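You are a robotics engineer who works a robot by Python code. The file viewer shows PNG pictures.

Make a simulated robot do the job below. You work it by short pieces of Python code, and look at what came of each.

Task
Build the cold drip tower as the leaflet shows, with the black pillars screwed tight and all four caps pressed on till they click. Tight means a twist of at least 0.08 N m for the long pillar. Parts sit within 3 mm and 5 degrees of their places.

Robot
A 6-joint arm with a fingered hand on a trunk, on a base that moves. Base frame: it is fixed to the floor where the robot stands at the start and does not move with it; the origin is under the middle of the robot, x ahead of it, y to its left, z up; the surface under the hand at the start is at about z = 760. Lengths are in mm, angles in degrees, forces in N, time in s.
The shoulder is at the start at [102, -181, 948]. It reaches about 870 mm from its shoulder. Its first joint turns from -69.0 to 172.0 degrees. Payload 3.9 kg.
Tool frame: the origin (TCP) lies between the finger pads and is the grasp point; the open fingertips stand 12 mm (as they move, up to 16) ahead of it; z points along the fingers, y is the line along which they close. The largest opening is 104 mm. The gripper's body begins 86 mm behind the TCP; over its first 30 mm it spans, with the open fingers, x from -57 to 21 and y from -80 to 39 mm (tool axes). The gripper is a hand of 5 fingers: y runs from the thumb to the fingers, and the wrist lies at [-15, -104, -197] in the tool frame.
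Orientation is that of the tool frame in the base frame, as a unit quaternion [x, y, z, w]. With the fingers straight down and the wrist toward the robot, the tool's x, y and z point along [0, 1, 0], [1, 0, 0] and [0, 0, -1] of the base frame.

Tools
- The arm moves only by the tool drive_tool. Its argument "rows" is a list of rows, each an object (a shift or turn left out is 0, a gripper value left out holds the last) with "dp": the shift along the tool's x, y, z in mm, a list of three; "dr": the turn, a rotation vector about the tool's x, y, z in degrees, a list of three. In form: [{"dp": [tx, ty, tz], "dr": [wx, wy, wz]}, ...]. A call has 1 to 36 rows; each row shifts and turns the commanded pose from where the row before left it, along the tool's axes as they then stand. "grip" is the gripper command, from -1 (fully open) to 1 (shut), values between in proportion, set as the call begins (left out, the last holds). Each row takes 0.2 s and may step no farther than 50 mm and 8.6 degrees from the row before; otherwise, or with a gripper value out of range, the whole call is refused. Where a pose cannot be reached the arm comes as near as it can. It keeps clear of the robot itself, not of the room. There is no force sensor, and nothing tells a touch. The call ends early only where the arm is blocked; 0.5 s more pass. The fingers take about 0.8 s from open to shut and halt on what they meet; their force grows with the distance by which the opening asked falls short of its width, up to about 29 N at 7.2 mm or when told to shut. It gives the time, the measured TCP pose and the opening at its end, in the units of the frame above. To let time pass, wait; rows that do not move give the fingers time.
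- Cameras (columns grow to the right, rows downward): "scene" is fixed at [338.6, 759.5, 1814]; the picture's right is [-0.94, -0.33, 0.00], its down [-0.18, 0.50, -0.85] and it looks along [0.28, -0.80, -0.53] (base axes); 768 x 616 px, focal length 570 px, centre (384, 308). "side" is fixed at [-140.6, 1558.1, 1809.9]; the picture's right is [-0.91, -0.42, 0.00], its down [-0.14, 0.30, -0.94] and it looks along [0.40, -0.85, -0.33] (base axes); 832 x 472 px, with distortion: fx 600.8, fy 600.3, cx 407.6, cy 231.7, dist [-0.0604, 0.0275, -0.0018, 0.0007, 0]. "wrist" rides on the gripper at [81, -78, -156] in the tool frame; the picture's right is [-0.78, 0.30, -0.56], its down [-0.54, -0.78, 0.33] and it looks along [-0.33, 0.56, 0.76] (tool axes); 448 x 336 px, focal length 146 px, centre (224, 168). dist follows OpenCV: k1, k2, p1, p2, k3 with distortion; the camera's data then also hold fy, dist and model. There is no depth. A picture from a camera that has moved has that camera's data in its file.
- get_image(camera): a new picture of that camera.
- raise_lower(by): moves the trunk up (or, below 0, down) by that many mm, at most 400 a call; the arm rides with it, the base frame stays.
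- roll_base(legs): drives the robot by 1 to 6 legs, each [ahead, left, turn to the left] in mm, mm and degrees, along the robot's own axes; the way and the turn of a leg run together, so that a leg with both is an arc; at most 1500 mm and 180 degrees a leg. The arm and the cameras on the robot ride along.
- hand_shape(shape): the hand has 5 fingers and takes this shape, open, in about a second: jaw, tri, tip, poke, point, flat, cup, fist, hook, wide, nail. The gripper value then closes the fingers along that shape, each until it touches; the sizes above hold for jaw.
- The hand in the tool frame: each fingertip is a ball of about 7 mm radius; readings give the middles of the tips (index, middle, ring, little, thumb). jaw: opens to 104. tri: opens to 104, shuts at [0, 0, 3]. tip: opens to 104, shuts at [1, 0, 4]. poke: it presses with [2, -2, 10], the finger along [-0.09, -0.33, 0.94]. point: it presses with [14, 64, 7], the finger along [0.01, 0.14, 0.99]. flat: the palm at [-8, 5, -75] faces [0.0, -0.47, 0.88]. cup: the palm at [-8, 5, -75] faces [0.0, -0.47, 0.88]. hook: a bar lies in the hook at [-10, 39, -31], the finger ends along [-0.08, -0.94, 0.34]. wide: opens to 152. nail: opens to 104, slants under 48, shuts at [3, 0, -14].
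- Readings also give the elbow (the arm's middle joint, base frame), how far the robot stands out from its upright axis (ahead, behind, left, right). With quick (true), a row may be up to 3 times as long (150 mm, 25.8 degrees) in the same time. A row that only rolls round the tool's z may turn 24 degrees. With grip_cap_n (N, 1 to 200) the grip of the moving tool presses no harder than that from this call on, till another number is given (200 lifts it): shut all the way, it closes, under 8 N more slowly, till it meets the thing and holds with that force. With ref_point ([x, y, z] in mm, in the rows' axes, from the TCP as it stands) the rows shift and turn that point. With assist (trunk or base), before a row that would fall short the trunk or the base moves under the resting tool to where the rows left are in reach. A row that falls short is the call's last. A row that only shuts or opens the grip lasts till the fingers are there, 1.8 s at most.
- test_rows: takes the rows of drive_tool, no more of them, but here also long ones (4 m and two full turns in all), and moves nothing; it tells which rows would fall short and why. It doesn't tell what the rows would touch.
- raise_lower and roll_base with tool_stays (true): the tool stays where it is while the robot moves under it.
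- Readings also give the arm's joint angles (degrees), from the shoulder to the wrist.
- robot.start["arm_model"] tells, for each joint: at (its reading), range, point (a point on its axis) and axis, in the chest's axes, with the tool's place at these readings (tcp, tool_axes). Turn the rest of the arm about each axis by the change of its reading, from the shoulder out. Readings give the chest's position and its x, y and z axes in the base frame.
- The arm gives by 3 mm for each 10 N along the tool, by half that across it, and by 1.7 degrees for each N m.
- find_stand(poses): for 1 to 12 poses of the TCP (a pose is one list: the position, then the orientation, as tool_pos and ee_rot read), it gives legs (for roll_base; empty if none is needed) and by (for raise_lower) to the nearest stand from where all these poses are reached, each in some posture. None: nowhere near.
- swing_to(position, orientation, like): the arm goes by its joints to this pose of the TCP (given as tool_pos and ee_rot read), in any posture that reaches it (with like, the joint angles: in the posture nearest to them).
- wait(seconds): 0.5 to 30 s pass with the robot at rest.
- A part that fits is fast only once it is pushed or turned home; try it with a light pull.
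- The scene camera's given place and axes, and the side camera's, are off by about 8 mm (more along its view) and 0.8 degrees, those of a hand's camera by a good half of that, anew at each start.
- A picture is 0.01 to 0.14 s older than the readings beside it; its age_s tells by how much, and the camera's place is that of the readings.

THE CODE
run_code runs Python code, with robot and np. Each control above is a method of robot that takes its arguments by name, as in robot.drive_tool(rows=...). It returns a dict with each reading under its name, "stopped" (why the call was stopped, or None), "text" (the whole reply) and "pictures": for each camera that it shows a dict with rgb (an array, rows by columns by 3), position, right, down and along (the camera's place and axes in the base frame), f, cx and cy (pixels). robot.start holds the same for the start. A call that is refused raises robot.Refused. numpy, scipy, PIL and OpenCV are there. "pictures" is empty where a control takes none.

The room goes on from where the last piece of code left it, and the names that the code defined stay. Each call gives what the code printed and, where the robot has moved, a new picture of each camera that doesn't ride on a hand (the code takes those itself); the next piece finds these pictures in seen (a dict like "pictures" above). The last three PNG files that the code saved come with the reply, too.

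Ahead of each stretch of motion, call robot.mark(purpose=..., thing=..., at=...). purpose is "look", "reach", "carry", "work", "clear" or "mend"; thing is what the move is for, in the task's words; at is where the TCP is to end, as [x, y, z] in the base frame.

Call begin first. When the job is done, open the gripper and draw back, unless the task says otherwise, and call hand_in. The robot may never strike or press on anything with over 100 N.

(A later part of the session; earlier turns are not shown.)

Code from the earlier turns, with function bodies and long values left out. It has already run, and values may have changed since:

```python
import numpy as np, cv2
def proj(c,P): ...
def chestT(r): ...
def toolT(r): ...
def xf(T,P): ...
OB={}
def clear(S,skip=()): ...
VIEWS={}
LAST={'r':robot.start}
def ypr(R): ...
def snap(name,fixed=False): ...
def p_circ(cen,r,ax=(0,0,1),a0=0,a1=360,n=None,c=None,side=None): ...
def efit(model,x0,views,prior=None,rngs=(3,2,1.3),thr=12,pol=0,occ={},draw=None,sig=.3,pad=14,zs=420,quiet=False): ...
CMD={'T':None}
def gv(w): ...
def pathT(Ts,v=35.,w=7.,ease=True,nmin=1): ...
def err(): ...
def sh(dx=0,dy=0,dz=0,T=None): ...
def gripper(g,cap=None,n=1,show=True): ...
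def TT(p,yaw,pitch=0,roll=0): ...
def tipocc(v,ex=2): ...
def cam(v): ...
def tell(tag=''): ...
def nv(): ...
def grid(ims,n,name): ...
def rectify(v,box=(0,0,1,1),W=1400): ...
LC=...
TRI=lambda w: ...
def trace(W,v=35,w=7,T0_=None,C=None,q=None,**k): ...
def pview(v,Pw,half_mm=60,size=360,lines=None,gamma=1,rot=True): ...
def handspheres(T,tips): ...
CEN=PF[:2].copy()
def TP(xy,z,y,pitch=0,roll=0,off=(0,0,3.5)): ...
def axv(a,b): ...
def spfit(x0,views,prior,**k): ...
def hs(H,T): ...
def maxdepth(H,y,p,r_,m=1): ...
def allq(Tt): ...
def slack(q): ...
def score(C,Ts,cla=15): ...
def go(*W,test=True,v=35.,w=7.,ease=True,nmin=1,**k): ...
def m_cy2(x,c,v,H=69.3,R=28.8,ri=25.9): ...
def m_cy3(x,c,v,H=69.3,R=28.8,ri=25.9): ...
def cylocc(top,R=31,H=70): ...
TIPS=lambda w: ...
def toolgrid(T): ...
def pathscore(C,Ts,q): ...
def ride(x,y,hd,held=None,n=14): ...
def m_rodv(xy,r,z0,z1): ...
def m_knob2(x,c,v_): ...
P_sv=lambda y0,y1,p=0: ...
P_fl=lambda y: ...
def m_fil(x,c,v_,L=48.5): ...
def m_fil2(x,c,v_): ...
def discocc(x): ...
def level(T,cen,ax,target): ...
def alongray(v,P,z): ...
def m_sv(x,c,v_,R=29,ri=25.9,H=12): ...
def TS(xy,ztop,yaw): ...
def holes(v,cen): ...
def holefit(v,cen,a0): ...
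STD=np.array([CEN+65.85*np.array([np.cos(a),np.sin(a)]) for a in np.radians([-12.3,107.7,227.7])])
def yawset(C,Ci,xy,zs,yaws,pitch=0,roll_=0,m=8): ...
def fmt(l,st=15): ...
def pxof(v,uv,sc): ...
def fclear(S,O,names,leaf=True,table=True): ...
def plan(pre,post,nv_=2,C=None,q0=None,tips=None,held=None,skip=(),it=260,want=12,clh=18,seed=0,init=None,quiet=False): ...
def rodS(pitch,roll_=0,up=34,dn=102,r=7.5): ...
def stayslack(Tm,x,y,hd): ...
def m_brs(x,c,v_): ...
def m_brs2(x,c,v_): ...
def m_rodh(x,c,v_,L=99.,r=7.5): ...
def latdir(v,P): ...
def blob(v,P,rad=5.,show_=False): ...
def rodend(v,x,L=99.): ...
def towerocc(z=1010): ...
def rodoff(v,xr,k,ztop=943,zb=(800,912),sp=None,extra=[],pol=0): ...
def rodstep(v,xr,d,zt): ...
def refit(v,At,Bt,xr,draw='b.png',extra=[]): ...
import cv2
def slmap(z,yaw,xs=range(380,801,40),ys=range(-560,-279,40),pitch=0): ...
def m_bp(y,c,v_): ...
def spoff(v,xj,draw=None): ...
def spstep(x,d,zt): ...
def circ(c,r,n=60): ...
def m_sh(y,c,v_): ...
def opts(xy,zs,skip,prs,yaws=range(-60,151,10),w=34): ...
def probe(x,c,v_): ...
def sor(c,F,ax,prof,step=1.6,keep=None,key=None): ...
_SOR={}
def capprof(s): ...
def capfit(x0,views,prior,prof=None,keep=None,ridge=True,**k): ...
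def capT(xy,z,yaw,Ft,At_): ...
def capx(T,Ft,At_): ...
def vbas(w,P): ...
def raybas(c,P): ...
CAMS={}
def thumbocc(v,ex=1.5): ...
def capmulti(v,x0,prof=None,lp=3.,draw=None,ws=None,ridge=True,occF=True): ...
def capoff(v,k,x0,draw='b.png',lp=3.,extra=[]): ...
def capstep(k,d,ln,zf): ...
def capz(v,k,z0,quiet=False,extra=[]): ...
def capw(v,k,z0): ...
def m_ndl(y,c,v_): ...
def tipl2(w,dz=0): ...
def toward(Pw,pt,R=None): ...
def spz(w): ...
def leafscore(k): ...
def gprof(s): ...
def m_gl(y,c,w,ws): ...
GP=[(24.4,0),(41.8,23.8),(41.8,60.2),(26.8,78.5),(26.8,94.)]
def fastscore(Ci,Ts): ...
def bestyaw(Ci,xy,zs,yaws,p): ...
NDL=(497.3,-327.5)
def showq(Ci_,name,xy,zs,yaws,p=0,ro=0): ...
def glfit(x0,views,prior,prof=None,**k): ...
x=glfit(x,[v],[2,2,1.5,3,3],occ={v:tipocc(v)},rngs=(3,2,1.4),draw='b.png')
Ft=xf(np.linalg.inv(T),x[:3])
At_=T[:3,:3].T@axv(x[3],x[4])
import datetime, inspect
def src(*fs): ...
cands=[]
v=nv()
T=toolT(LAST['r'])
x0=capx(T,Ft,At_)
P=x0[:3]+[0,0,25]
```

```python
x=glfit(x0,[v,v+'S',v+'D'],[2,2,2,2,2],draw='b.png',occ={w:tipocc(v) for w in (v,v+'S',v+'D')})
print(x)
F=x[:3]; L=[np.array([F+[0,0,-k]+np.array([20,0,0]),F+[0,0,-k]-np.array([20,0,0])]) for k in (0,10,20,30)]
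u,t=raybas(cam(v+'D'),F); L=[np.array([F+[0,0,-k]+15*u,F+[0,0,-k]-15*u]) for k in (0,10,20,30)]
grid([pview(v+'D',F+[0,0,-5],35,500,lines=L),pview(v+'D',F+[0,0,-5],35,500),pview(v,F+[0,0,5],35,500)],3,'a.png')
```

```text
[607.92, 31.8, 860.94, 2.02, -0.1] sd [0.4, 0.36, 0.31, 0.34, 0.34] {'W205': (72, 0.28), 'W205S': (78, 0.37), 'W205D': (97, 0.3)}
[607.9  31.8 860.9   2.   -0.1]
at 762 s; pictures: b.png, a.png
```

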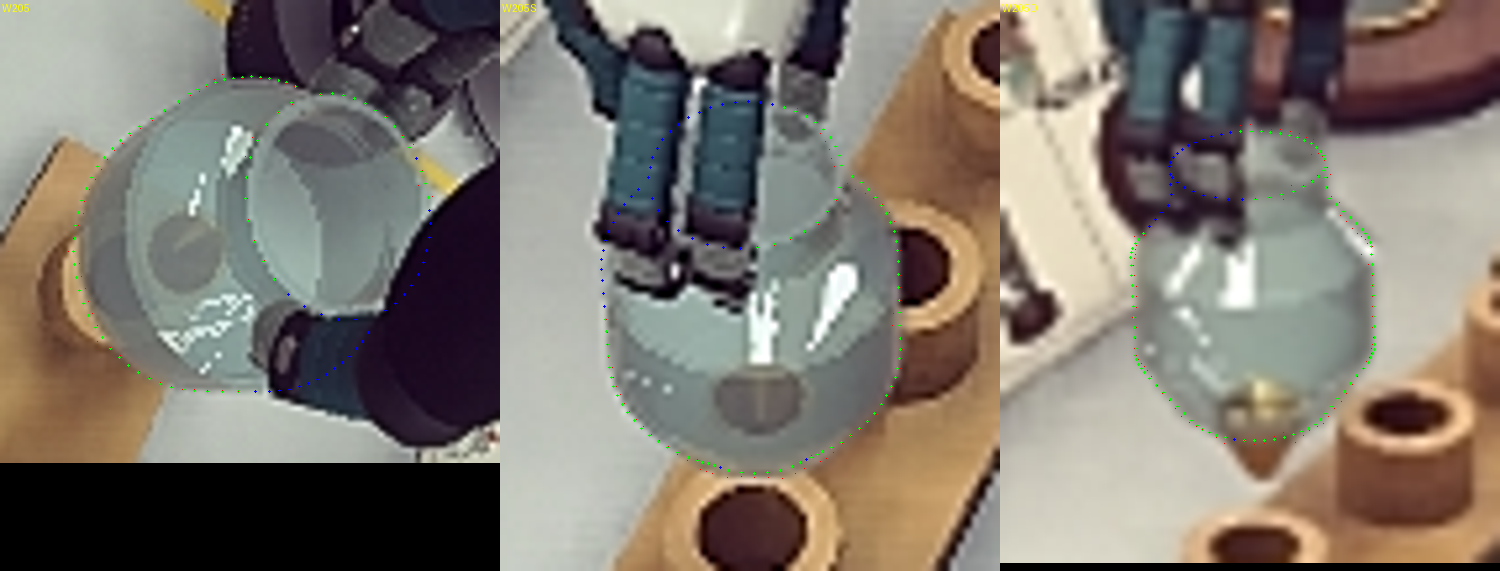

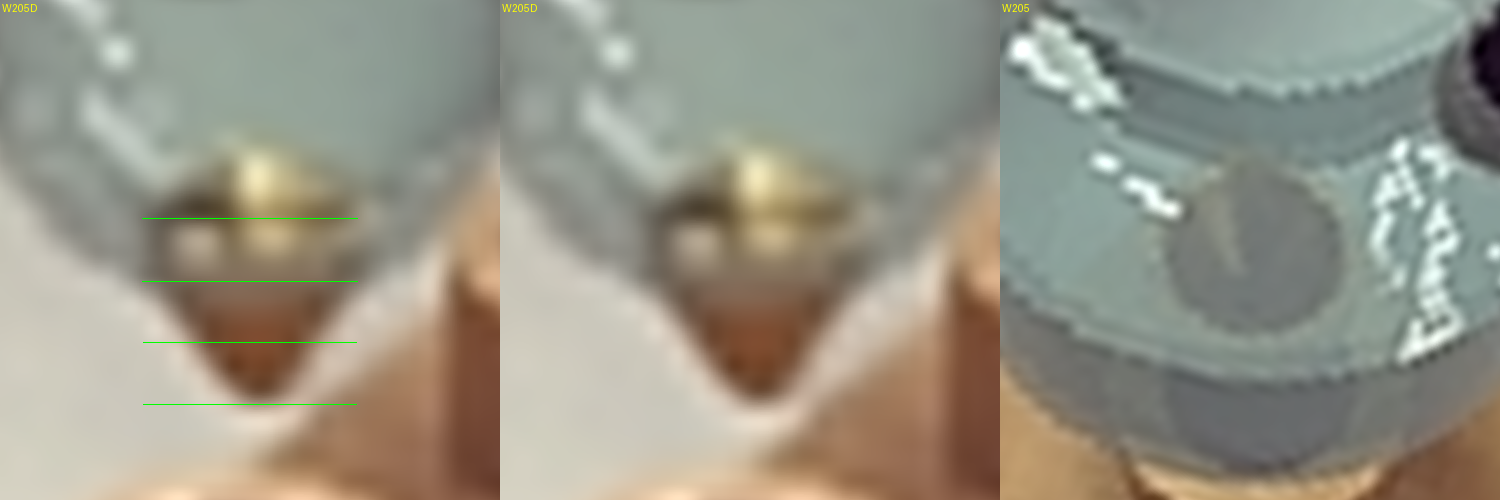

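```python
T=toolT(LAST['r']); Ti=np.linalg.inv(T); Ft=xf(Ti,x[:3]); At_=Ti[:3,:3]@axv(x[3],x[4]); print(Ft,At_)
held=np.array([[*(Ft+At_*z),r] for z,r in [(-24,5),(-12,10),(10,26),(42,44),(75,28)]])
C=chestT(LAST['r']); Ci=np.linalg.inv(C)
showq(Ci,'tower',CEN,[1140,1185,1215],range(-40,100,20))
print(np.round(LAST['r']['joint angles']))
```

```text
[ 1.4  0.2 93.1] [-0.  0. -1.]
   tower yaw -40 [(30, [54, 37, 56, 0, -85, 37]), (26, [60, 37, 55, -2, -89, 34]), (24, [65, 37, 53, -4, -90, 32])]
   tower yaw -20 [(33, [50, 42, 61, 16, -82, 19]), (28, [57, 42, 60, 14, -86, 17]), (26, [61, 41, 59, 12, -89, 15])]
   tower yaw 0 [(33, [51, 46, 59, 32, -79, -2]), (30, [58, 46, 58, 29, -84, -3]), (27, [63, 45, 56, 27, -87, -5])]
   tower yaw 20 [(24, [60, 47, 47, 42, -81, -28]), (22, [67, 47, 45, 38, -85, -29]), (19, [73, 46, 42, 34, -88, -30])]
[ 31.  -1.   0.  84.  31. -95. -54.]
at 762 s; pictures: none, as the robot has not moved
```

```python
Th=capT(CEN,1050.6+42,0,Ft,At_); Tup=sh(0,0,32,Th)
W=plan([CMD['T']],[Tup,Th],2,held=held,q0=np.array(LAST['r']['joint angles']),init=[[620,-20,1040,72],[690,-230,1170,35]],clh=25,it=200)
print(trace(W[1:],held=held))
```

```text
plan [[643, -139, 1048, 66], [633, -191, 1102, 51]] [np.float64(23.4), np.float64(7.0), (25.9, 'capA'), np.int64(16)]
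sim: n 20 ik True margin 18 elbow 60 arm 168 capA hand 99 capA held 12 sp2 qend [56.0, 45.0, 0.0, 60.0, 28.0, -84.0, -3.0]
   [(1, 84, -95), (10, 89, -96), (20, 97, -96), (31, 105, -93), (44, 114, -89), (56, 112, -83), (59, 105, -84), (55, 93, -89), (48, 75, -91), (45, 59, -85)]
(np.True_, np.float64(168.3533470807521), np.float64(99.03805120697487), array([ 55.9,  45.5,   0. ,  60.4,  27.6, -84.4,  -2.8]))
at 762 s; pictures: none, as the robot has not moved
```

```python
W=[TT((630,-90,1040),70),TT((700,-290,1175),34),Tup,Th]
print(trace(W,held=held))
print(Th[:3,3],ypr(Th[:3,:3]))
```

```text
sim: n 19 ik True margin 16 elbow 60 arm 175 needle hand 100 capC held 12 sp2 qend [56.0, 45.0, 0.0, 60.0, 28.0, -84.0, -3.0]
   [(0, 86, -95), (9, 96, -99), (19, 102, -99), (31, 105, -96), (41, 105, -93), (49, 101, -91), (53, 94, -91), (50, 82, -92), (45, 63, -89), (45, 60, -84)]
(np.True_, np.float64(174.79200324339132), np.float64(100.04025170571754), array([ 55.9,  45.5,   0. ,  60.4,  27.6, -84.4,  -2.8]))
[ 794.8 -440.  1185.6] [ 0.   0.3 -2.1]
at 762 s; pictures: none, as the robot has not moved
```

```python
go(*W,held=held,v=35,w=7,check=False)
tell()
v=nv(); snap(v,True); print(v)
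T=toolT(LAST['r']); x0=capx(T,Ft,At_); print(x0)
x=glfit(x0,[v,v+'S',v+'D'],[2,2,2,2,2],draw='b.png',occ={w:tipocc(v) for w in (v,v+'S',v+'D')})
P=np.r_[CEN,1080]
grid([pview(w,P,85,500) for w in (v,v+'S',v+'D')],3,'a.png')
```

```text
t 766.0 pos [796.0, -440.8, 1185.3] ypr [0.0, 0.4, -2.0] err [1.2, -0.8, -0.3] [0.1, -0.1, 0.0] open 45.4
 t 766.0 [796.0, -440.8, 1185.3] yaw 0.0 err [1.2, -0.8, -0.3] 0.00 open 45.4 [[9.3, 29.6, 3.1], [-8.7, 30.0, 4.0], [0.3, -31.6, 3.1]]
W206
[ 796.9 -442.7 1092.2   -0.1   -0.1]
[797.33, -444.17, 1092.67, 0.2, 0.89] sd [0.37, 0.45, 0.31, 0.43, 0.38] {'W206': (69, 0.18), 'W206S': (106, 0.39), 'W206D': (107, 0.28)}
at 766 s; pictures: scene, side, b.png, a.png
```

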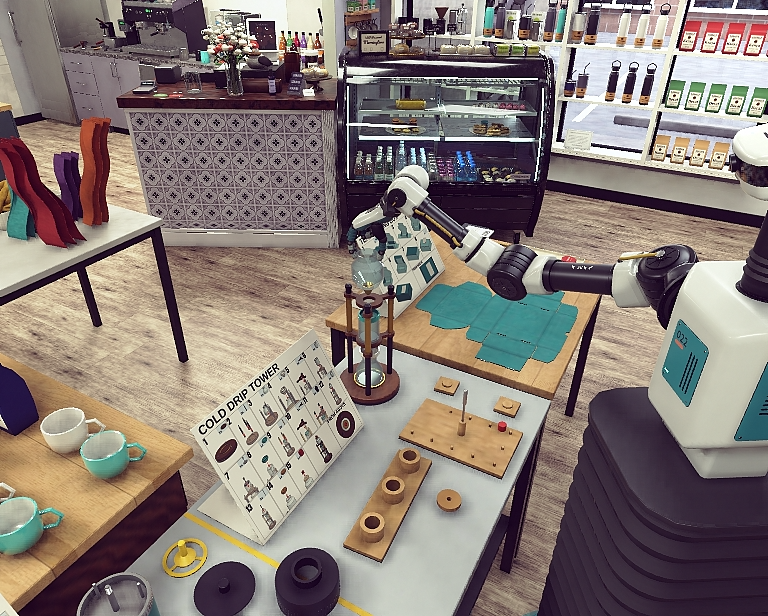

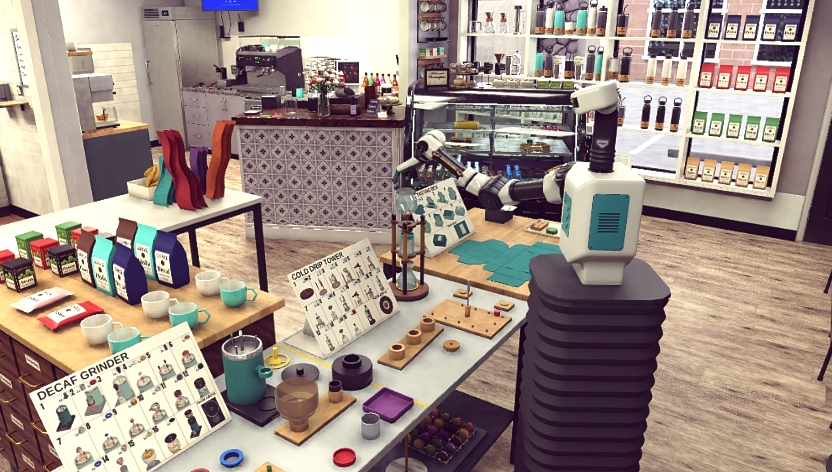

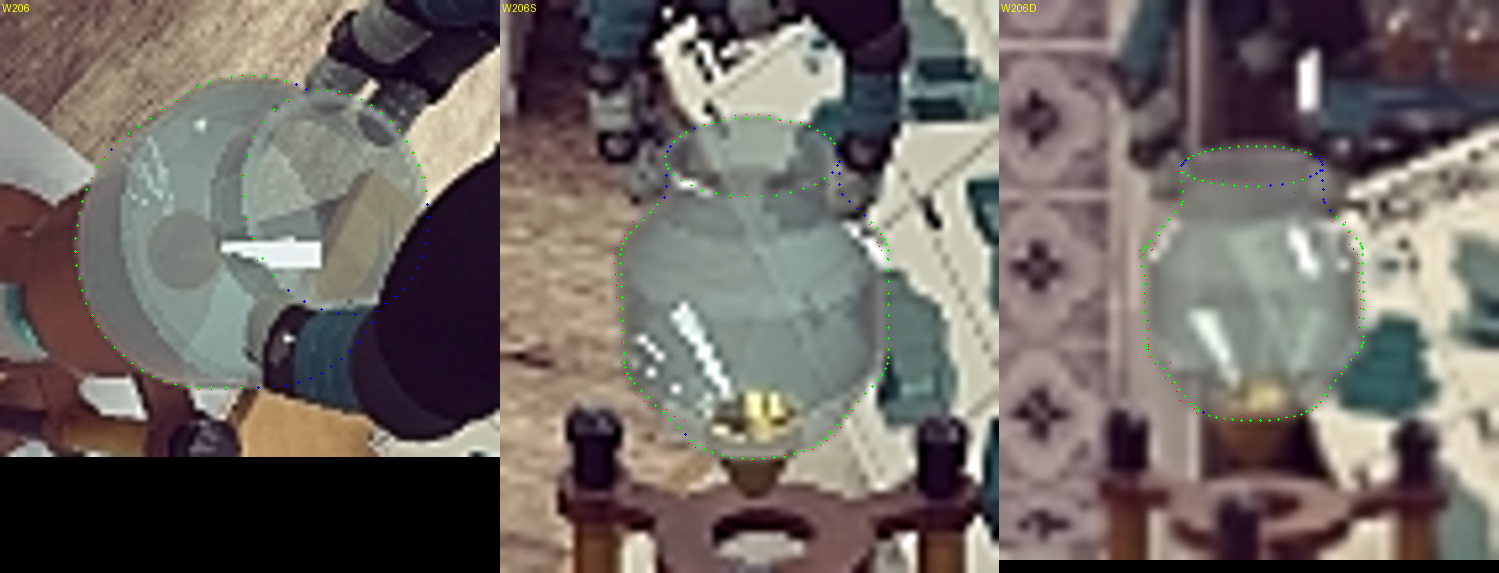

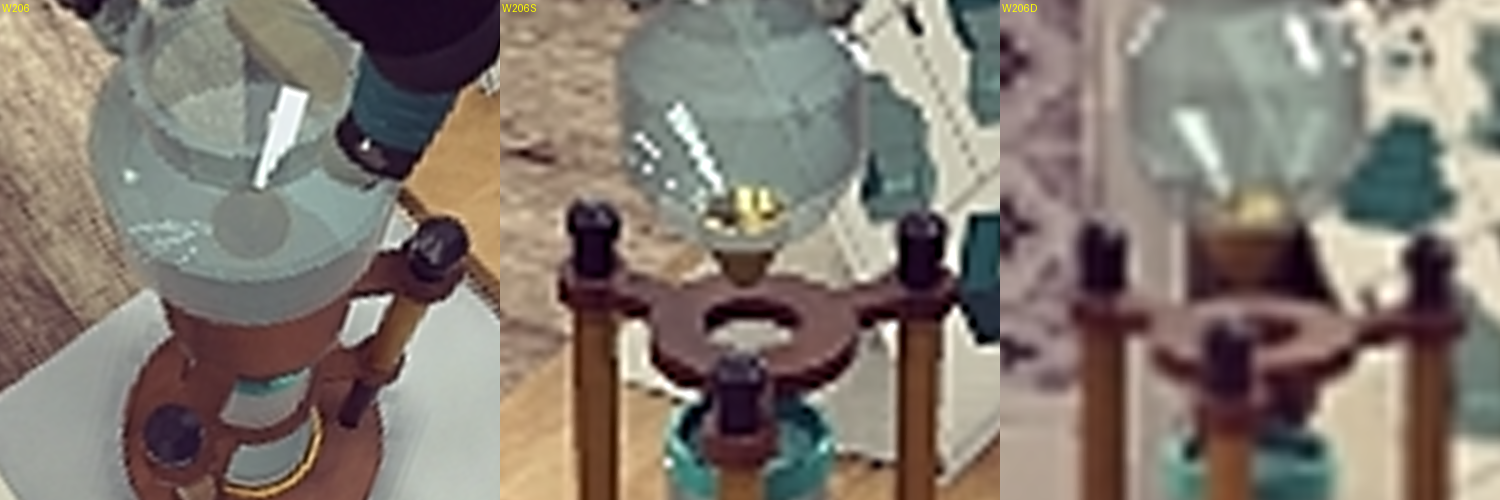

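```python
GPS=[(3.5,-28),(14.5,-6),(14.5,-0.05)]+[tuple(p) for p in GP]
def gloff(v,x,draw=None):
    F=np.array(x[:3]); ax=axv(x[3],x[4]); rows=[];rhs=[]
    capo=np.array([[*STD[k],1053+z,11] for z in (2,10,20) for k in range(3)])
    glo=np.array([[*(F+ax*z),r] for z,r in [(-22,7),(-10,14),(10,30),(28,44),(42,47),(58,44)]])
    for w,wt in ((v,1/.3),(v+'S',1/.35),(v+'D',1/.6)):
        oc=np.vstack([tipocc(v),capo,glo])
        xs=spfit([*CEN,1050.4,-12.35,0,0],[w],[3,3,1,.5 if w==v else .1,.2,.2],occ={w:oc},quiet=True,draw='c.png' if w==v else None)
        _SOR.clear()
        def m(y,c,w_):
            CAMS[w_]=c; u,t=raybas(c,F); Fq=F+u*y[0]+t*y[1]; return [sor(c,Fq,ax,GP,step=3.,key=w_),p_circ(Fq+ax*GP[-1][1],GP[-1][0],ax,c=c,side='near',a1=80,n=16)]
        y=efit(m,[0,0],[w],prior=[3,3],thr=6,occ={w:np.vstack([tipocc(v),capo])},quiet=True)
        u,t=raybas(CAMS[w],F); o=F+u*y[0]+t*y[1]-xs[:3]
        print('  ',w,'dir %.0f'%np.degrees(np.arctan2(u[1],u[0])),'spider',xs[:3].round(1),'lat %.2f up %.2f'%(o@u,o@t))
        rows+=[u*wt,t*wt*.6]; rhs+=[o@u*wt,o@t*wt*.6]
    A=np.array(rows); b=np.array(rhs); d=np.linalg.lstsq(A,b,rcond=None)[0]; print('  globe base from hub centre',d.round(2),'res',(b-A@d).round(1),'sd',np.sqrt(np.diag(np.linalg.inv(A.T@A))).round(2)); return d
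d=gloff(v,x)
```

```text
W206 dir -139 spider [ 793.9 -443.8 1050.6] lat -2.07 up 20.42
   W206S dir -159 spider [ 794.9 -442.2 1050.7] lat -2.68 up 37.81
   W206D dir -155 spider [ 794.5 -443.4 1050.5] lat -2.70 up 40.84
  globe base from hub centre [ 3.1 -0.5 42.5] res [-0.1  0.1  0.2  0.  -0.1 -0.1] sd [0.4 0.6 0.7]
at 766 s; pictures: c.png
```

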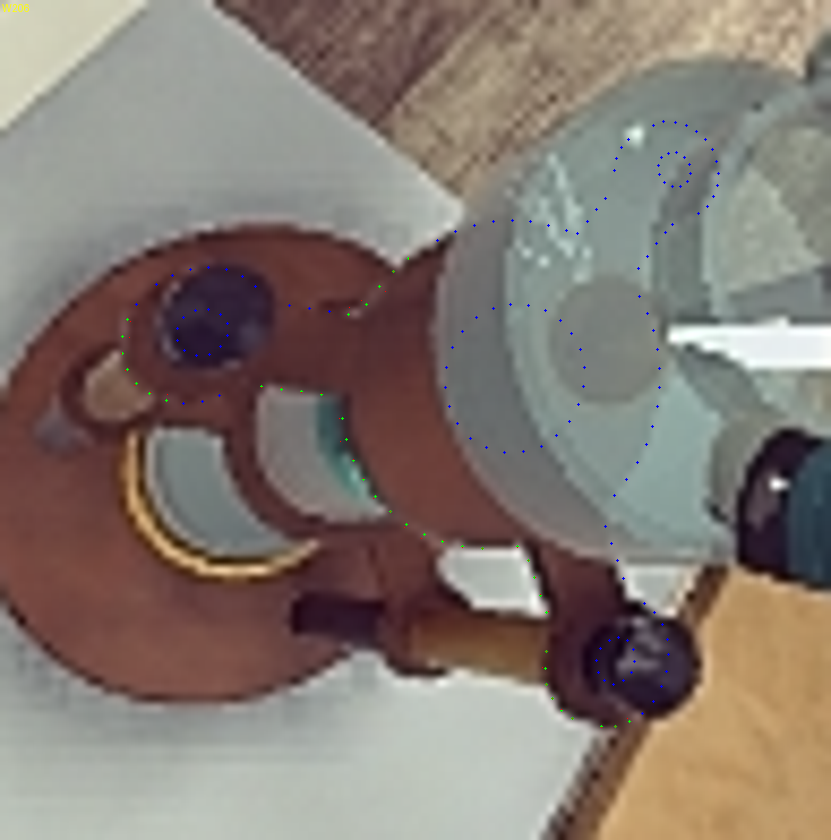

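```python
T1=sh(-3.1,0.5,-14); T2=sh(-3.1,0.5,-34)
go(T1,T2,v=14,check=False)
tell()
v=nv(); snap(v,True); print(v)
T=toolT(LAST['r']); x0=capx(T,Ft,At_); print(x0)
x=glfit(x0,[v,v+'S',v+'D'],[2,2,2,2,2],draw='b.png',occ={w:np.vstack([tipocc(v),[[*STD[k],1053+z,11] for z in (2,10,20) for k in range(3)]]) for w in (v,v+'S',v+'D')})
d=gloff(v,x)
```

```text
t 767.2 pos [794.1, -439.4, 1151.5] ypr [0.0, 0.4, -2.0] err [2.4, 0.1, -0.1] [0.1, -0.1, 0.0] open 44.8
 t 767.2 [794.1, -439.4, 1151.5] yaw 0.0 err [2.4, 0.1, -0.1] 0.00 open 44.8 [[9.5, 29.8, 3.8], [-8.4, 31.1, 3.8], [-0.8, -32.2, 2.2]]
W207
[ 795.  -441.3 1058.4   -0.1   -0.1]
[794.82, -444.11, 1057.54, 0.82, 1.22] sd [0.33, 0.38, 0.36, 0.38, 0.33] {'W207': (69, 0.22), 'W207S': (103, 0.3), 'W207D': (99, 0.36)}
   W207 dir -139 spider [ 794.5 -444.3 1050.6] lat -0.07 up 3.16
   W207S dir -159 spider [ 795.1 -442.5 1050.3] lat 0.30 up 5.87
   W207D dir -155 spider [ 794.1 -443.2 1050.6] lat 0.10 up 9.22
  globe base from hub centre [-0.4  0.5  8.1] res [-0.1  0.5  0.3 -1.4 -0.1  1.7] sd [0.4 0.6 0.8]
at 767 s; pictures: scene, side, b.png, c.png
```

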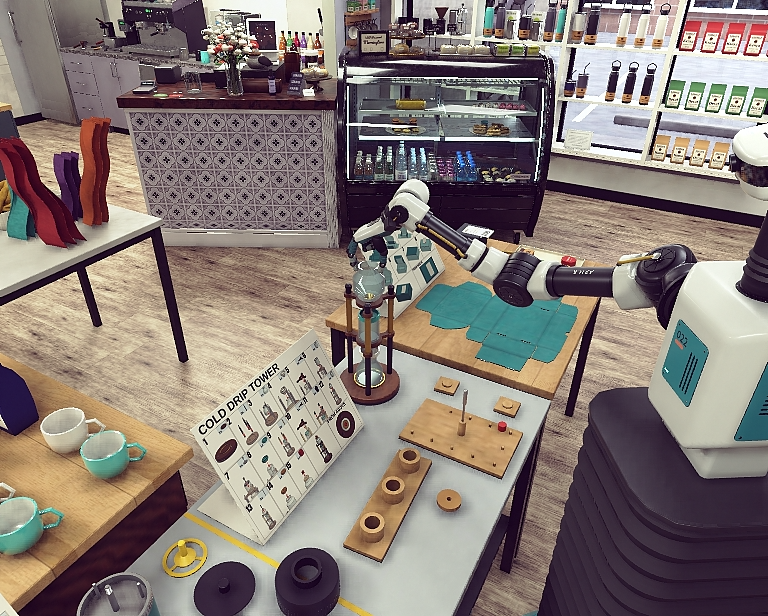

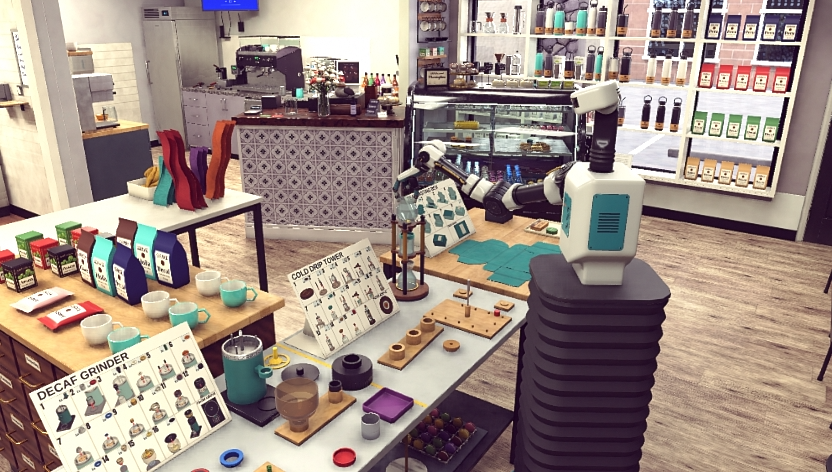

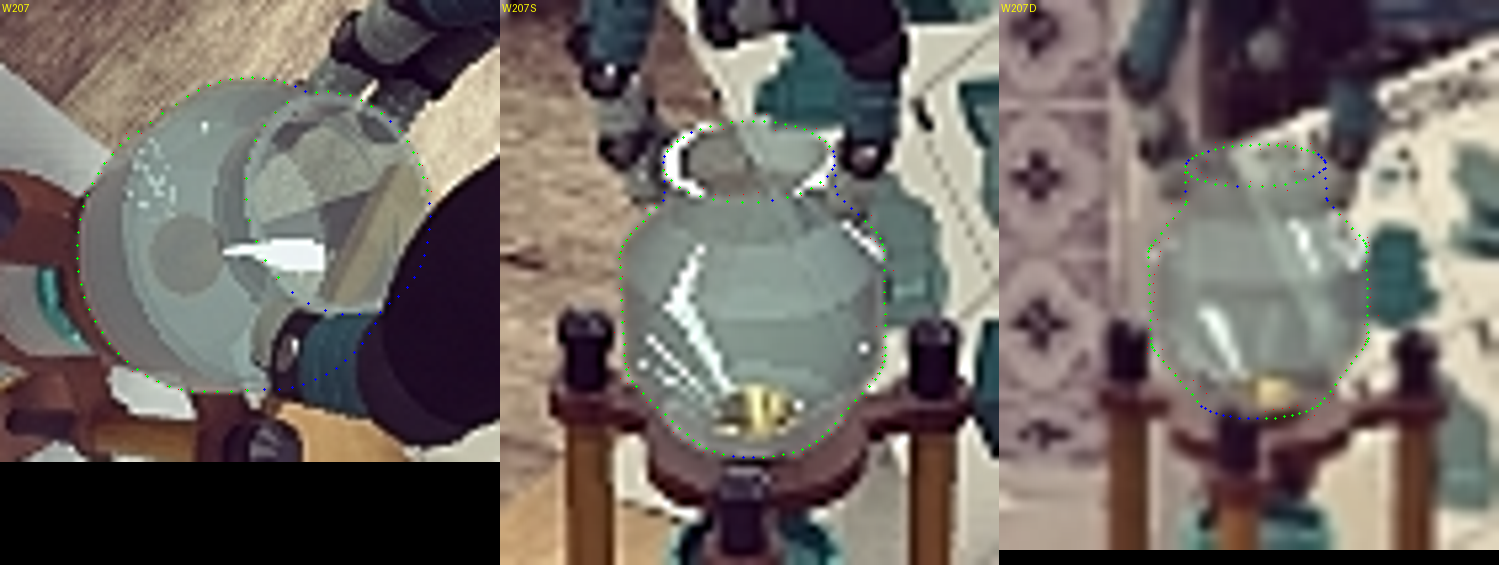

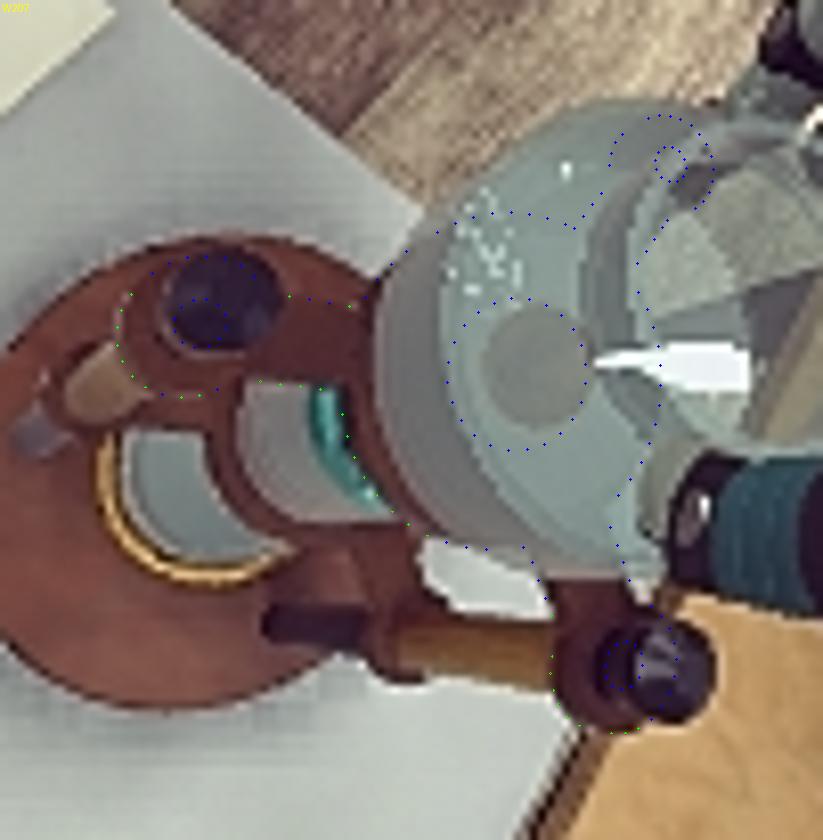

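```python
go(sh(0.2,-0.2,-9.5),v=4,check=False)
tell()
v=nv(); snap(v,True); print(v)
T=toolT(LAST['r']); x0=capx(T,Ft,At_); print(x0)
capo=np.array([[*STD[k],1053+z,11] for z in (2,10,20) for k in range(3)])
x=glfit(x0,[v,v+'S',v+'D'],[2,2,2,2,2],draw='b.png',occ={w:np.vstack([tipocc(v),capo]) for w in (v,v+'S',v+'D')})
d=gloff(v,x)
```

```text
t 768.4 pos [793.5, -440.2, 1142.7] ypr [0.2, 0.4, -2.0] err [1.6, -0.5, 0.6] [0.1, -0.1, 0.2] open 45.6
 t 768.4 [793.5, -440.2, 1142.7] yaw 0.2 err [1.6, -0.5, 0.6] 0.16 open 45.6 [[9.7, 30.0, 4.2], [-7.9, 30.8, 4.3], [0.8, -32.2, 3.1]]
W208
[ 794.4 -442.1 1049.6   -0.1   -0.1]
[795.53, -440.96, 1049.44, -1.0, 0.26] sd [0.33, 0.42, 0.4, 0.41, 0.37] {'W208': (69, 0.2), 'W208S': (100, 0.47), 'W208D': (102, 0.42)}
   W208 dir -138 spider [ 795.1 -443.  1049.4] lat -1.54 up -0.99
   W208S dir -159 spider [ 795.9 -442.5 1050.1] lat -1.39 up -2.52
   W208D dir -155 spider [ 795.4 -442.8 1050.5] lat -0.30 up -1.47
  globe base from hub centre [ 0.8  1.2 -2. ] res [-0.4  0.3 -0.5 -0.6  1.6  0.7] sd [0.4 0.6 0.8]
at 768 s; pictures: scene, side, b.png, c.png
```

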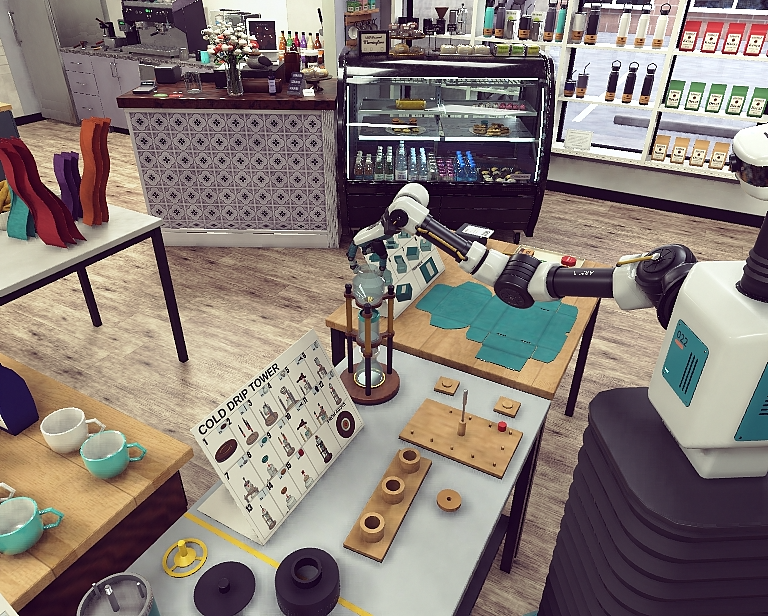

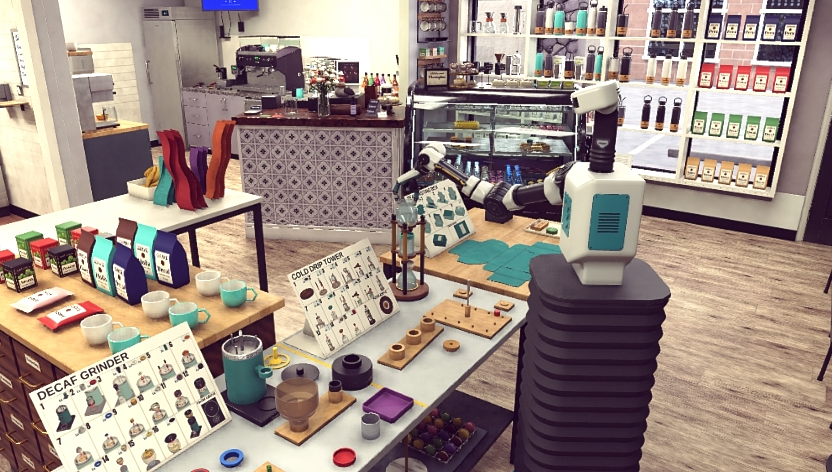

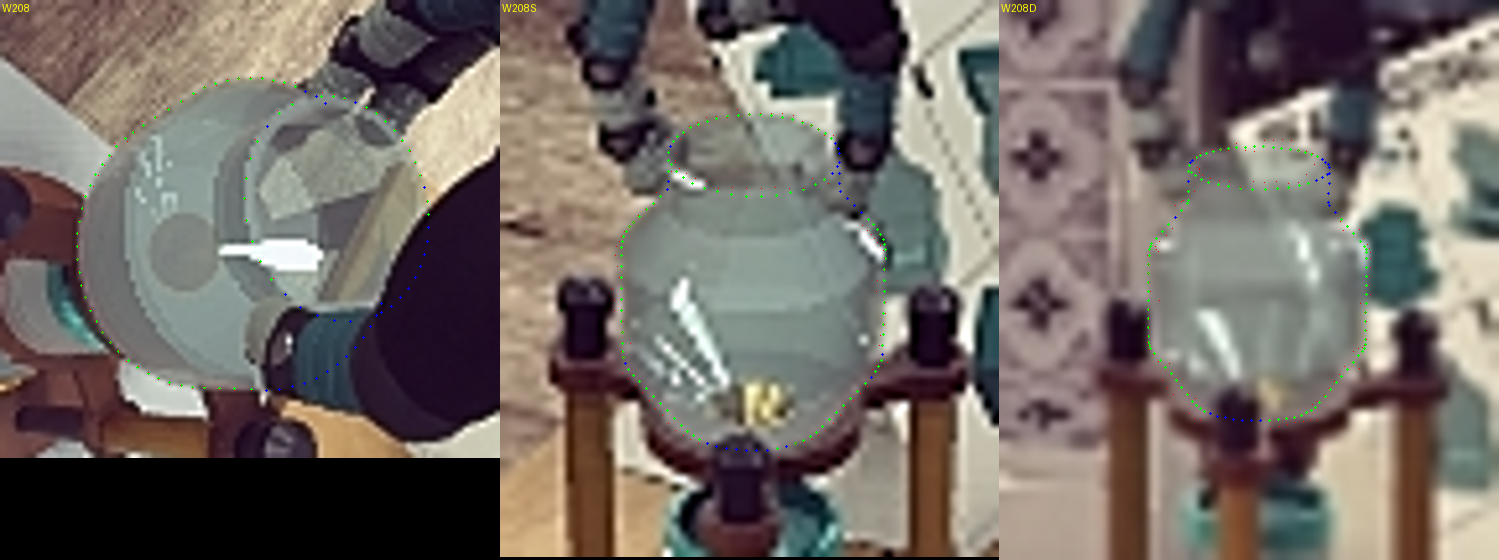

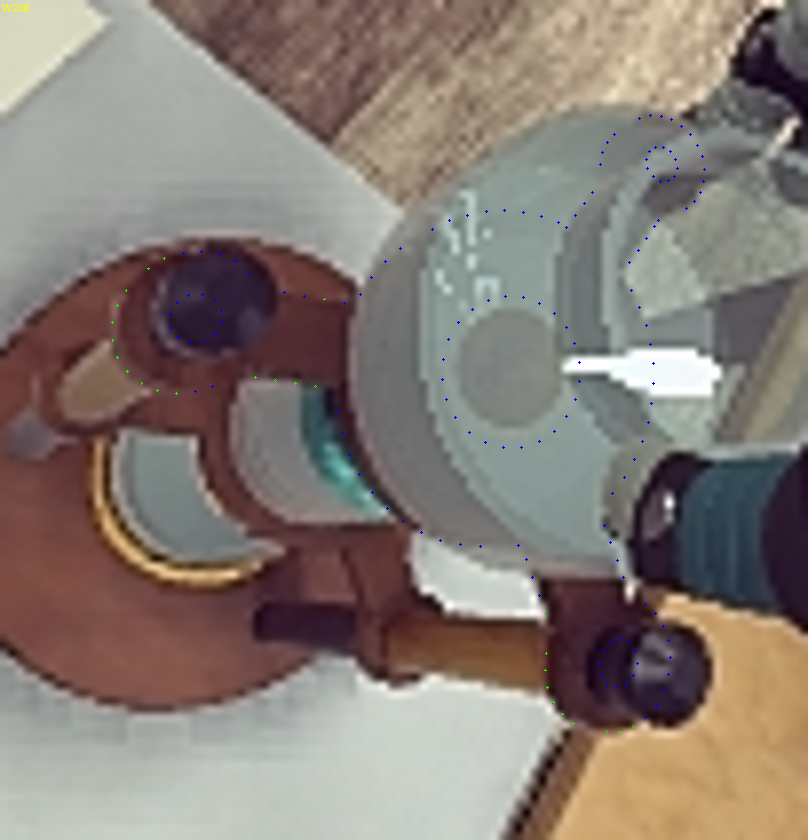

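```python
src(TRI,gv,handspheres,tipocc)
cands=[]
Pn=np.array([497.3,-327.5,880.])
for k in VIEWS:
    if VIEWS[k][0]=='W':
        try:
            c=cam(k); uv=proj(c,np.array([Pn+[0,0,36],Pn-[0,0,70]])); dd=np.linalg.norm(Pn-c['position'])
            if ((uv[:,0]>0)&(uv[:,0]<448)&(uv[:,1]>0)&(uv[:,1]<336)).all() and (Pn-c['position'])@np.array(c['along'])>0: cands.append((float(np.linalg.norm(uv[0]-uv[1])),k))
        except Exception as e: pass
cands.sort(reverse=True); print(cands[:10])
grid([pview(k,Pn-[0,0,25],80,480) for _,k in cands[:4]]+[pview(v+'S',Pn-[0,0,25],80,480),pview(v+'D',Pn-[0,0,25],80,480)],3,'a.png')
showq(Ci,'needle',NDL,[908,960,1030],range(-60,20,10))
```

```text
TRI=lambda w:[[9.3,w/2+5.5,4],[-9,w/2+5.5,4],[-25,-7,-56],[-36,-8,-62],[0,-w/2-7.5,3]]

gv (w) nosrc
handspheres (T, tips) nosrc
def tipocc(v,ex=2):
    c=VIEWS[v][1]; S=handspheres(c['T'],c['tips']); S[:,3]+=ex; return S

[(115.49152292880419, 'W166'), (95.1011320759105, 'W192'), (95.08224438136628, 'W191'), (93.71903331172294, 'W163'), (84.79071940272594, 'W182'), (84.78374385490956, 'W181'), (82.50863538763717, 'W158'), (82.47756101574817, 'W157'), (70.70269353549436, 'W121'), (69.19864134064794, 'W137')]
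at 768 s; pictures: a.png
```

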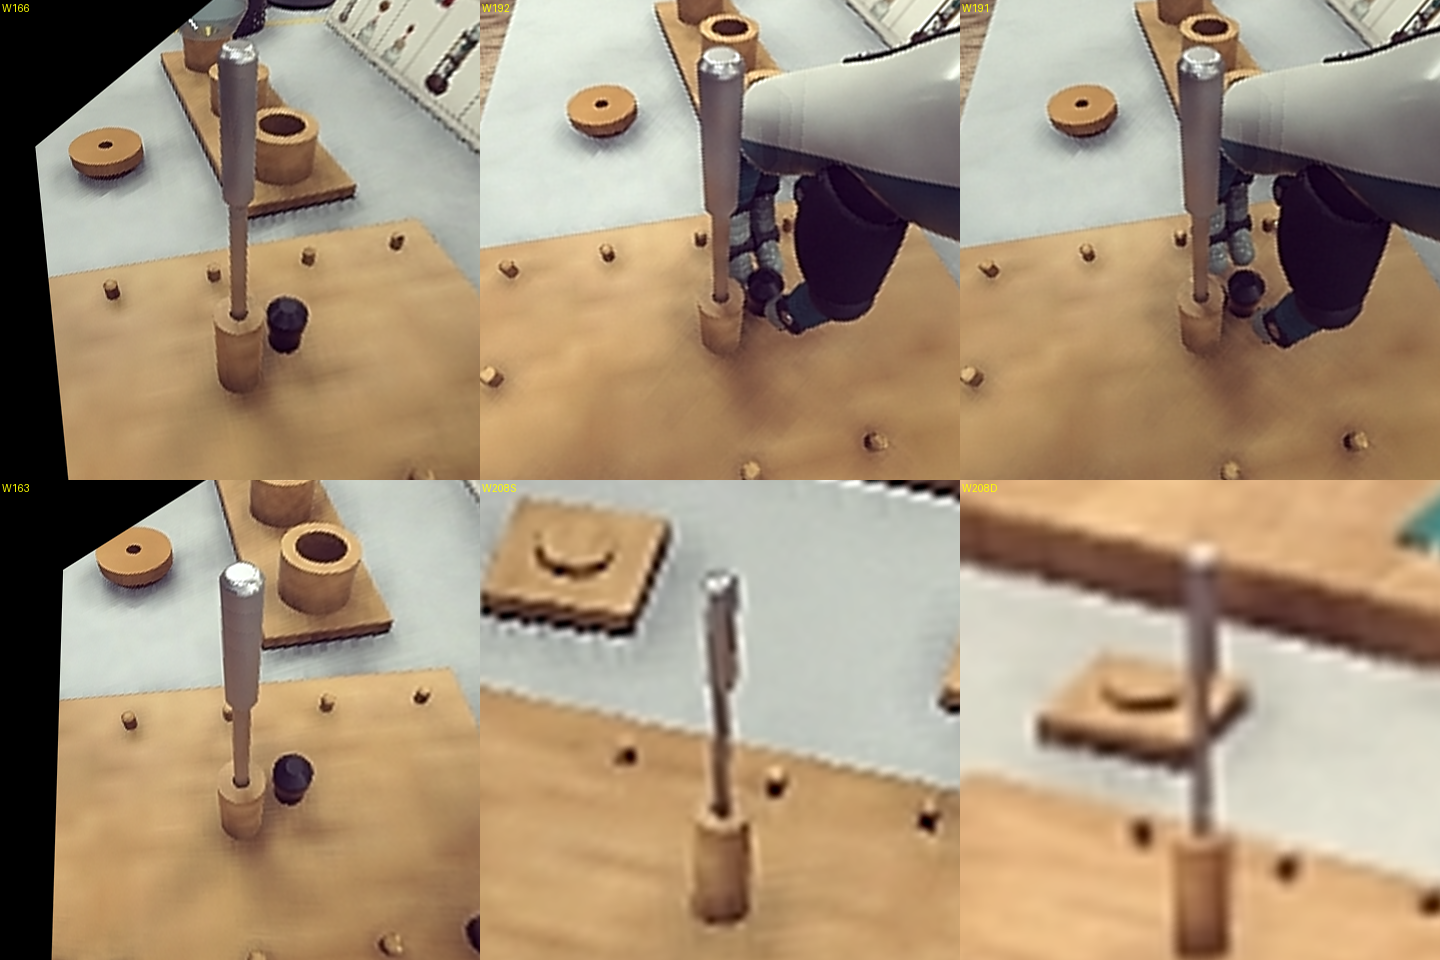

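```python
C=chestT(LAST['r']); Ci=np.linalg.inv(C)
showq(Ci,'needle',NDL,[908,940,970],range(-70,20,10))
for p in (-10,10): showq(Ci,'needle p%d'%p,NDL,[908,940,970],range(-60,20,20),p)
showq(Ci,'tower',CEN,[1160,1230,1300],range(-70,20,10))
```

```text
needle yaw -60 [(15, [-12, 20, 115, -18, -100, 84]), (9, [-11, 22, 120, -16, -106, 83]), (3, [-9, 25, 124, -13, -111, 82])]
   needle yaw -50 [(20, [-16, 23, 118, -14, -94, 79]), (15, [-15, 26, 123, -11, -100, 79]), (9, [-14, 30, 127, -8, -105, 79])]
   needle yaw -40 [(17, [-21, 28, 120, -10, -87, 75]), (12, [-20, 32, 126, -6, -93, 76]), (7, [-20, 37, 130, -2, -98, 79])]
   needle yaw -30 [(15, [-25, 33, 122, -5, -80, 72]), (10, [-26, 40, 128, -1, -85, 76]), (5, [-29, 50, 133, 5, -87, 84])]
   needle p-10 yaw -60 [(12, [-13, 30, 118, 2, -102, 91]), (7, [-13, 35, 123, 7, -108, 93]), (3, [-12, 40, 127, 13, -112, 97])]
   needle p-10 yaw -40 [(17, [-20, 38, 121, 9, -91, 80]), (11, [-21, 45, 126, 15, -94, 85]), (6, [-25, 58, 131, 23, -93, 95])]
   needle p10 yaw -60 [(15, [-12, 12, 111, -35, -94, 82]), (16, [-11, 14, 116, -34, -99, 78]), (11, [-9, 15, 120, -33, -104, 75])]
   needle p10 yaw -40 [(20, [-22, 19, 118, -27, -80, 74]), (14, [-21, 22, 123, -25, -86, 72]), (9, [-20, 25, 128, -22, -91, 71])]
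   needle p10 yaw -20 [(16, [-33, 32, 122, -17, -64, 71]), (10, [-35, 39, 127, -14, -69, 76]), (5, [-39, 51, 132, -10, -73, 85])]
   tower yaw -70 [(11, [69, 30, 35, -23, -89, 62]), (6, [79, 30, 29, -27, -92, 59]), (-14, [98, 28, 8, -37, -87, 60])]
   tower yaw -60 [(21, [63, 32, 45, -16, -89, 53]), (17, [73, 32, 40, -20, -93, 48]), (6, [87, 30, 29, -27, -92, 46])]
   tower yaw -50 [(26, [59, 35, 52, -9, -89, 44]), (22, [70, 34, 48, -13, -92, 39]), (15, [83, 32, 38, -20, -93, 35])]
   tower yaw -40 [(27, [56, 37, 57, -1, -87, 36]), (23, [67, 36, 53, -5, -92, 31]), (21, [80, 34, 44, -12, -93, 26])]
   tower yaw -30 [(29, [54, 40, 60, 7, -86, 27]), (23, [65, 39, 57, 3, -91, 22]), (21, [78, 36, 48, -5, -93, 17])]
   tower yaw -20 [(30, [52, 42, 62, 15, -84, 19]), (24, [64, 41, 58, 11, -90, 14]), (21, [78, 38, 50, 3, -93, 9])]
   tower yaw -10 [(31, [52, 45, 62, 23, -83, 9]), (25, [64, 43, 58, 18, -90, 5]), (21, [79, 40, 49, 10, -93, -1])]
   tower yaw 0 [(32, [53, 46, 60, 31, -82, -2]), (25, [65, 45, 56, 25, -89, -5]), (22, [81, 41, 46, 16, -93, -10])]
   tower yaw 10 [(32, [56, 47, 56, 37, -83, -14]), (25, [69, 45, 51, 30, -89, -16]), (16, [86, 42, 39, 19, -92, -22])]
at 768 s; pictures: none, as the robot has not moved
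```

```python
OB['globe']=[*CEN,42.,1111.]; OB['globeN']=[*CEN,27.,1144.5]
Tup=sh(0,0,34); Tn=TP(NDL,940,-50,off=(0,0.8,0)); Tn0=sh(0,0,35,Tn)
W=plan([CMD['T'],Tup],[Tn0,Tn],1,tips=TRI(68),q0=np.array(LAST['r']['joint angles']),init=[[670,-400,1150,-25]],clh=25,it=150)
print(trace(W[1:],tips=TRI(68)))
```

```text
plan [[677, -393, 1165, -29]] [np.float64(34.2), np.float64(2.8), (17.9, 'globeN'), np.int64(11)]
sim: n 16 ik False margin 2 elbow 64 arm 177 globeN hand 8 globeN  qend [-15.0, 26.0, 0.0, 122.0, -12.0, -99.0, 79.0]
   [(46, 63, -82), (49, 80, -89), (53, 98, -98), (61, 114, -104), None, None, (37, 132, -111), (26, 124, -101)]
(False, np.float64(176.64176839911266), np.float64(7.623172426761341), array([-15.5,  25.7,   0. , 122.5, -12. , -99. ,  78.7]))
at 768 s; pictures: none, as the robot has not moved
```

```python
W=plan([CMD['T'],Tup],[Tn],2,tips=TRI(68),q0=np.array(LAST['r']['joint angles']),init=[[700,-360,1150,-25],[590,-320,1000,-48]],clh=25,it=300)
print(trace(W[1:],tips=TRI(68)))
```

```text
plan [[747, -412, 1184, -10], [593, -355, 1031, -31]] [np.float64(15.5), np.float64(13.4), (26.7, 'globeN'), np.int64(11)]
sim: n 15 ik True margin 16 elbow 64 arm 176 globeN hand 7 globeN  qend [-15.0, 26.0, 0.0, 122.0, -12.0, -99.0, 79.0]
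   [(46, 63, -82), (49, 82, -91), (56, 101, -94), (64, 112, -88), (65, 119, -86), (52, 122, -92), (35, 123, -98), (25, 122, -98)]
(np.True_, np.float64(176.1776557144891), np.float64(7.2496008362433155), array([-15.5,  25.7,   0. , 122.5, -12. , -99. ,  78.7]))
at 768 s; pictures: none, as the robot has not moved
```

```python
robot.mark(purpose='clear',thing='globe',at=list(np.round(Tup[:3,3],1)))
gripper(gv(68))
go(Tup,v=20,check=False,ease=True)
v=nv(); snap(v,True); print(v)
x=glfit([*CEN,1050,0,0],[v,v+'S',v+'D'],[2,2,2,2,2],draw='b.png',occ={w:np.vstack([tipocc(v),capo]) for w in (v,v+'S',v+'D')})
d=gloff(v,x)
if abs(x[3])<3 and abs(x[4])<3 and np.linalg.norm(d[:2])<2.5:
    robot.mark(purpose='reach',thing='needle',at=[*np.round(NDL,1),910])
    go(*W[2:],grip=gv(44),check=False)
    tell(); v=nv(); snap(v,True); print(v)
    grid([pview(w,[*NDL,890],70,480) for w in (v,v+'S',v+'D')],3,'a.png')
```

```text
t 769.8 pos [793.8, -440.2, 1142.4] ypr [0.2, 0.4, -2.0] err [1.9, -0.5, 0.3] [0.1, -0.1, 0.2] open 70.2
t 771.5 pos [794.3, -440.4, 1177.2] ypr [0.2, 0.4, -2.0] err [2.4, -0.7, 1.1] [0.1, -0.1, 0.2] open 70.1
W209
[796.48, -442.77, 1048.39, -0.05, -0.06] sd [0.3, 0.34, 0.34, 0.26, 0.29] {'W209': (90, 0.14), 'W209S': (110, 0.33), 'W209D': (115, 0.35)}
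   W209 dir -138 spider [ 796.4 -444.5 1049.8] lat -1.23 up -1.61
   W209S dir -159 spider [ 795.9 -442.3 1050.1] lat -0.50 up -1.50
   W209D dir -155 spider [ 795.6 -442.6 1050.6] lat 0.29 up -3.44
  globe base from hub centre [-0.1  1.6 -1.4] res [-0.7  0.2 -0.   0.9  1.5 -1.6] sd [0.4 0.6 0.8]
t 775.6 pos [499.6, -326.6, 940.0] ypr [-49.9, 0.1, 0.3] err [2.8, 0.3, 0.0] [0.1, -0.3, 0.1] open 44.2
 t 775.6 [499.6, -326.6, 940.0] yaw -49.9 err [2.8, 0.3, 0.0] 0.13 open 44.2 [[8.9, 29.0, 4.7], [-8.2, 29.0, 2.8], [-0.2, -29.8, 3.1]]
W210
at 776 s; pictures: scene, side, b.png, c.png, a.png
```

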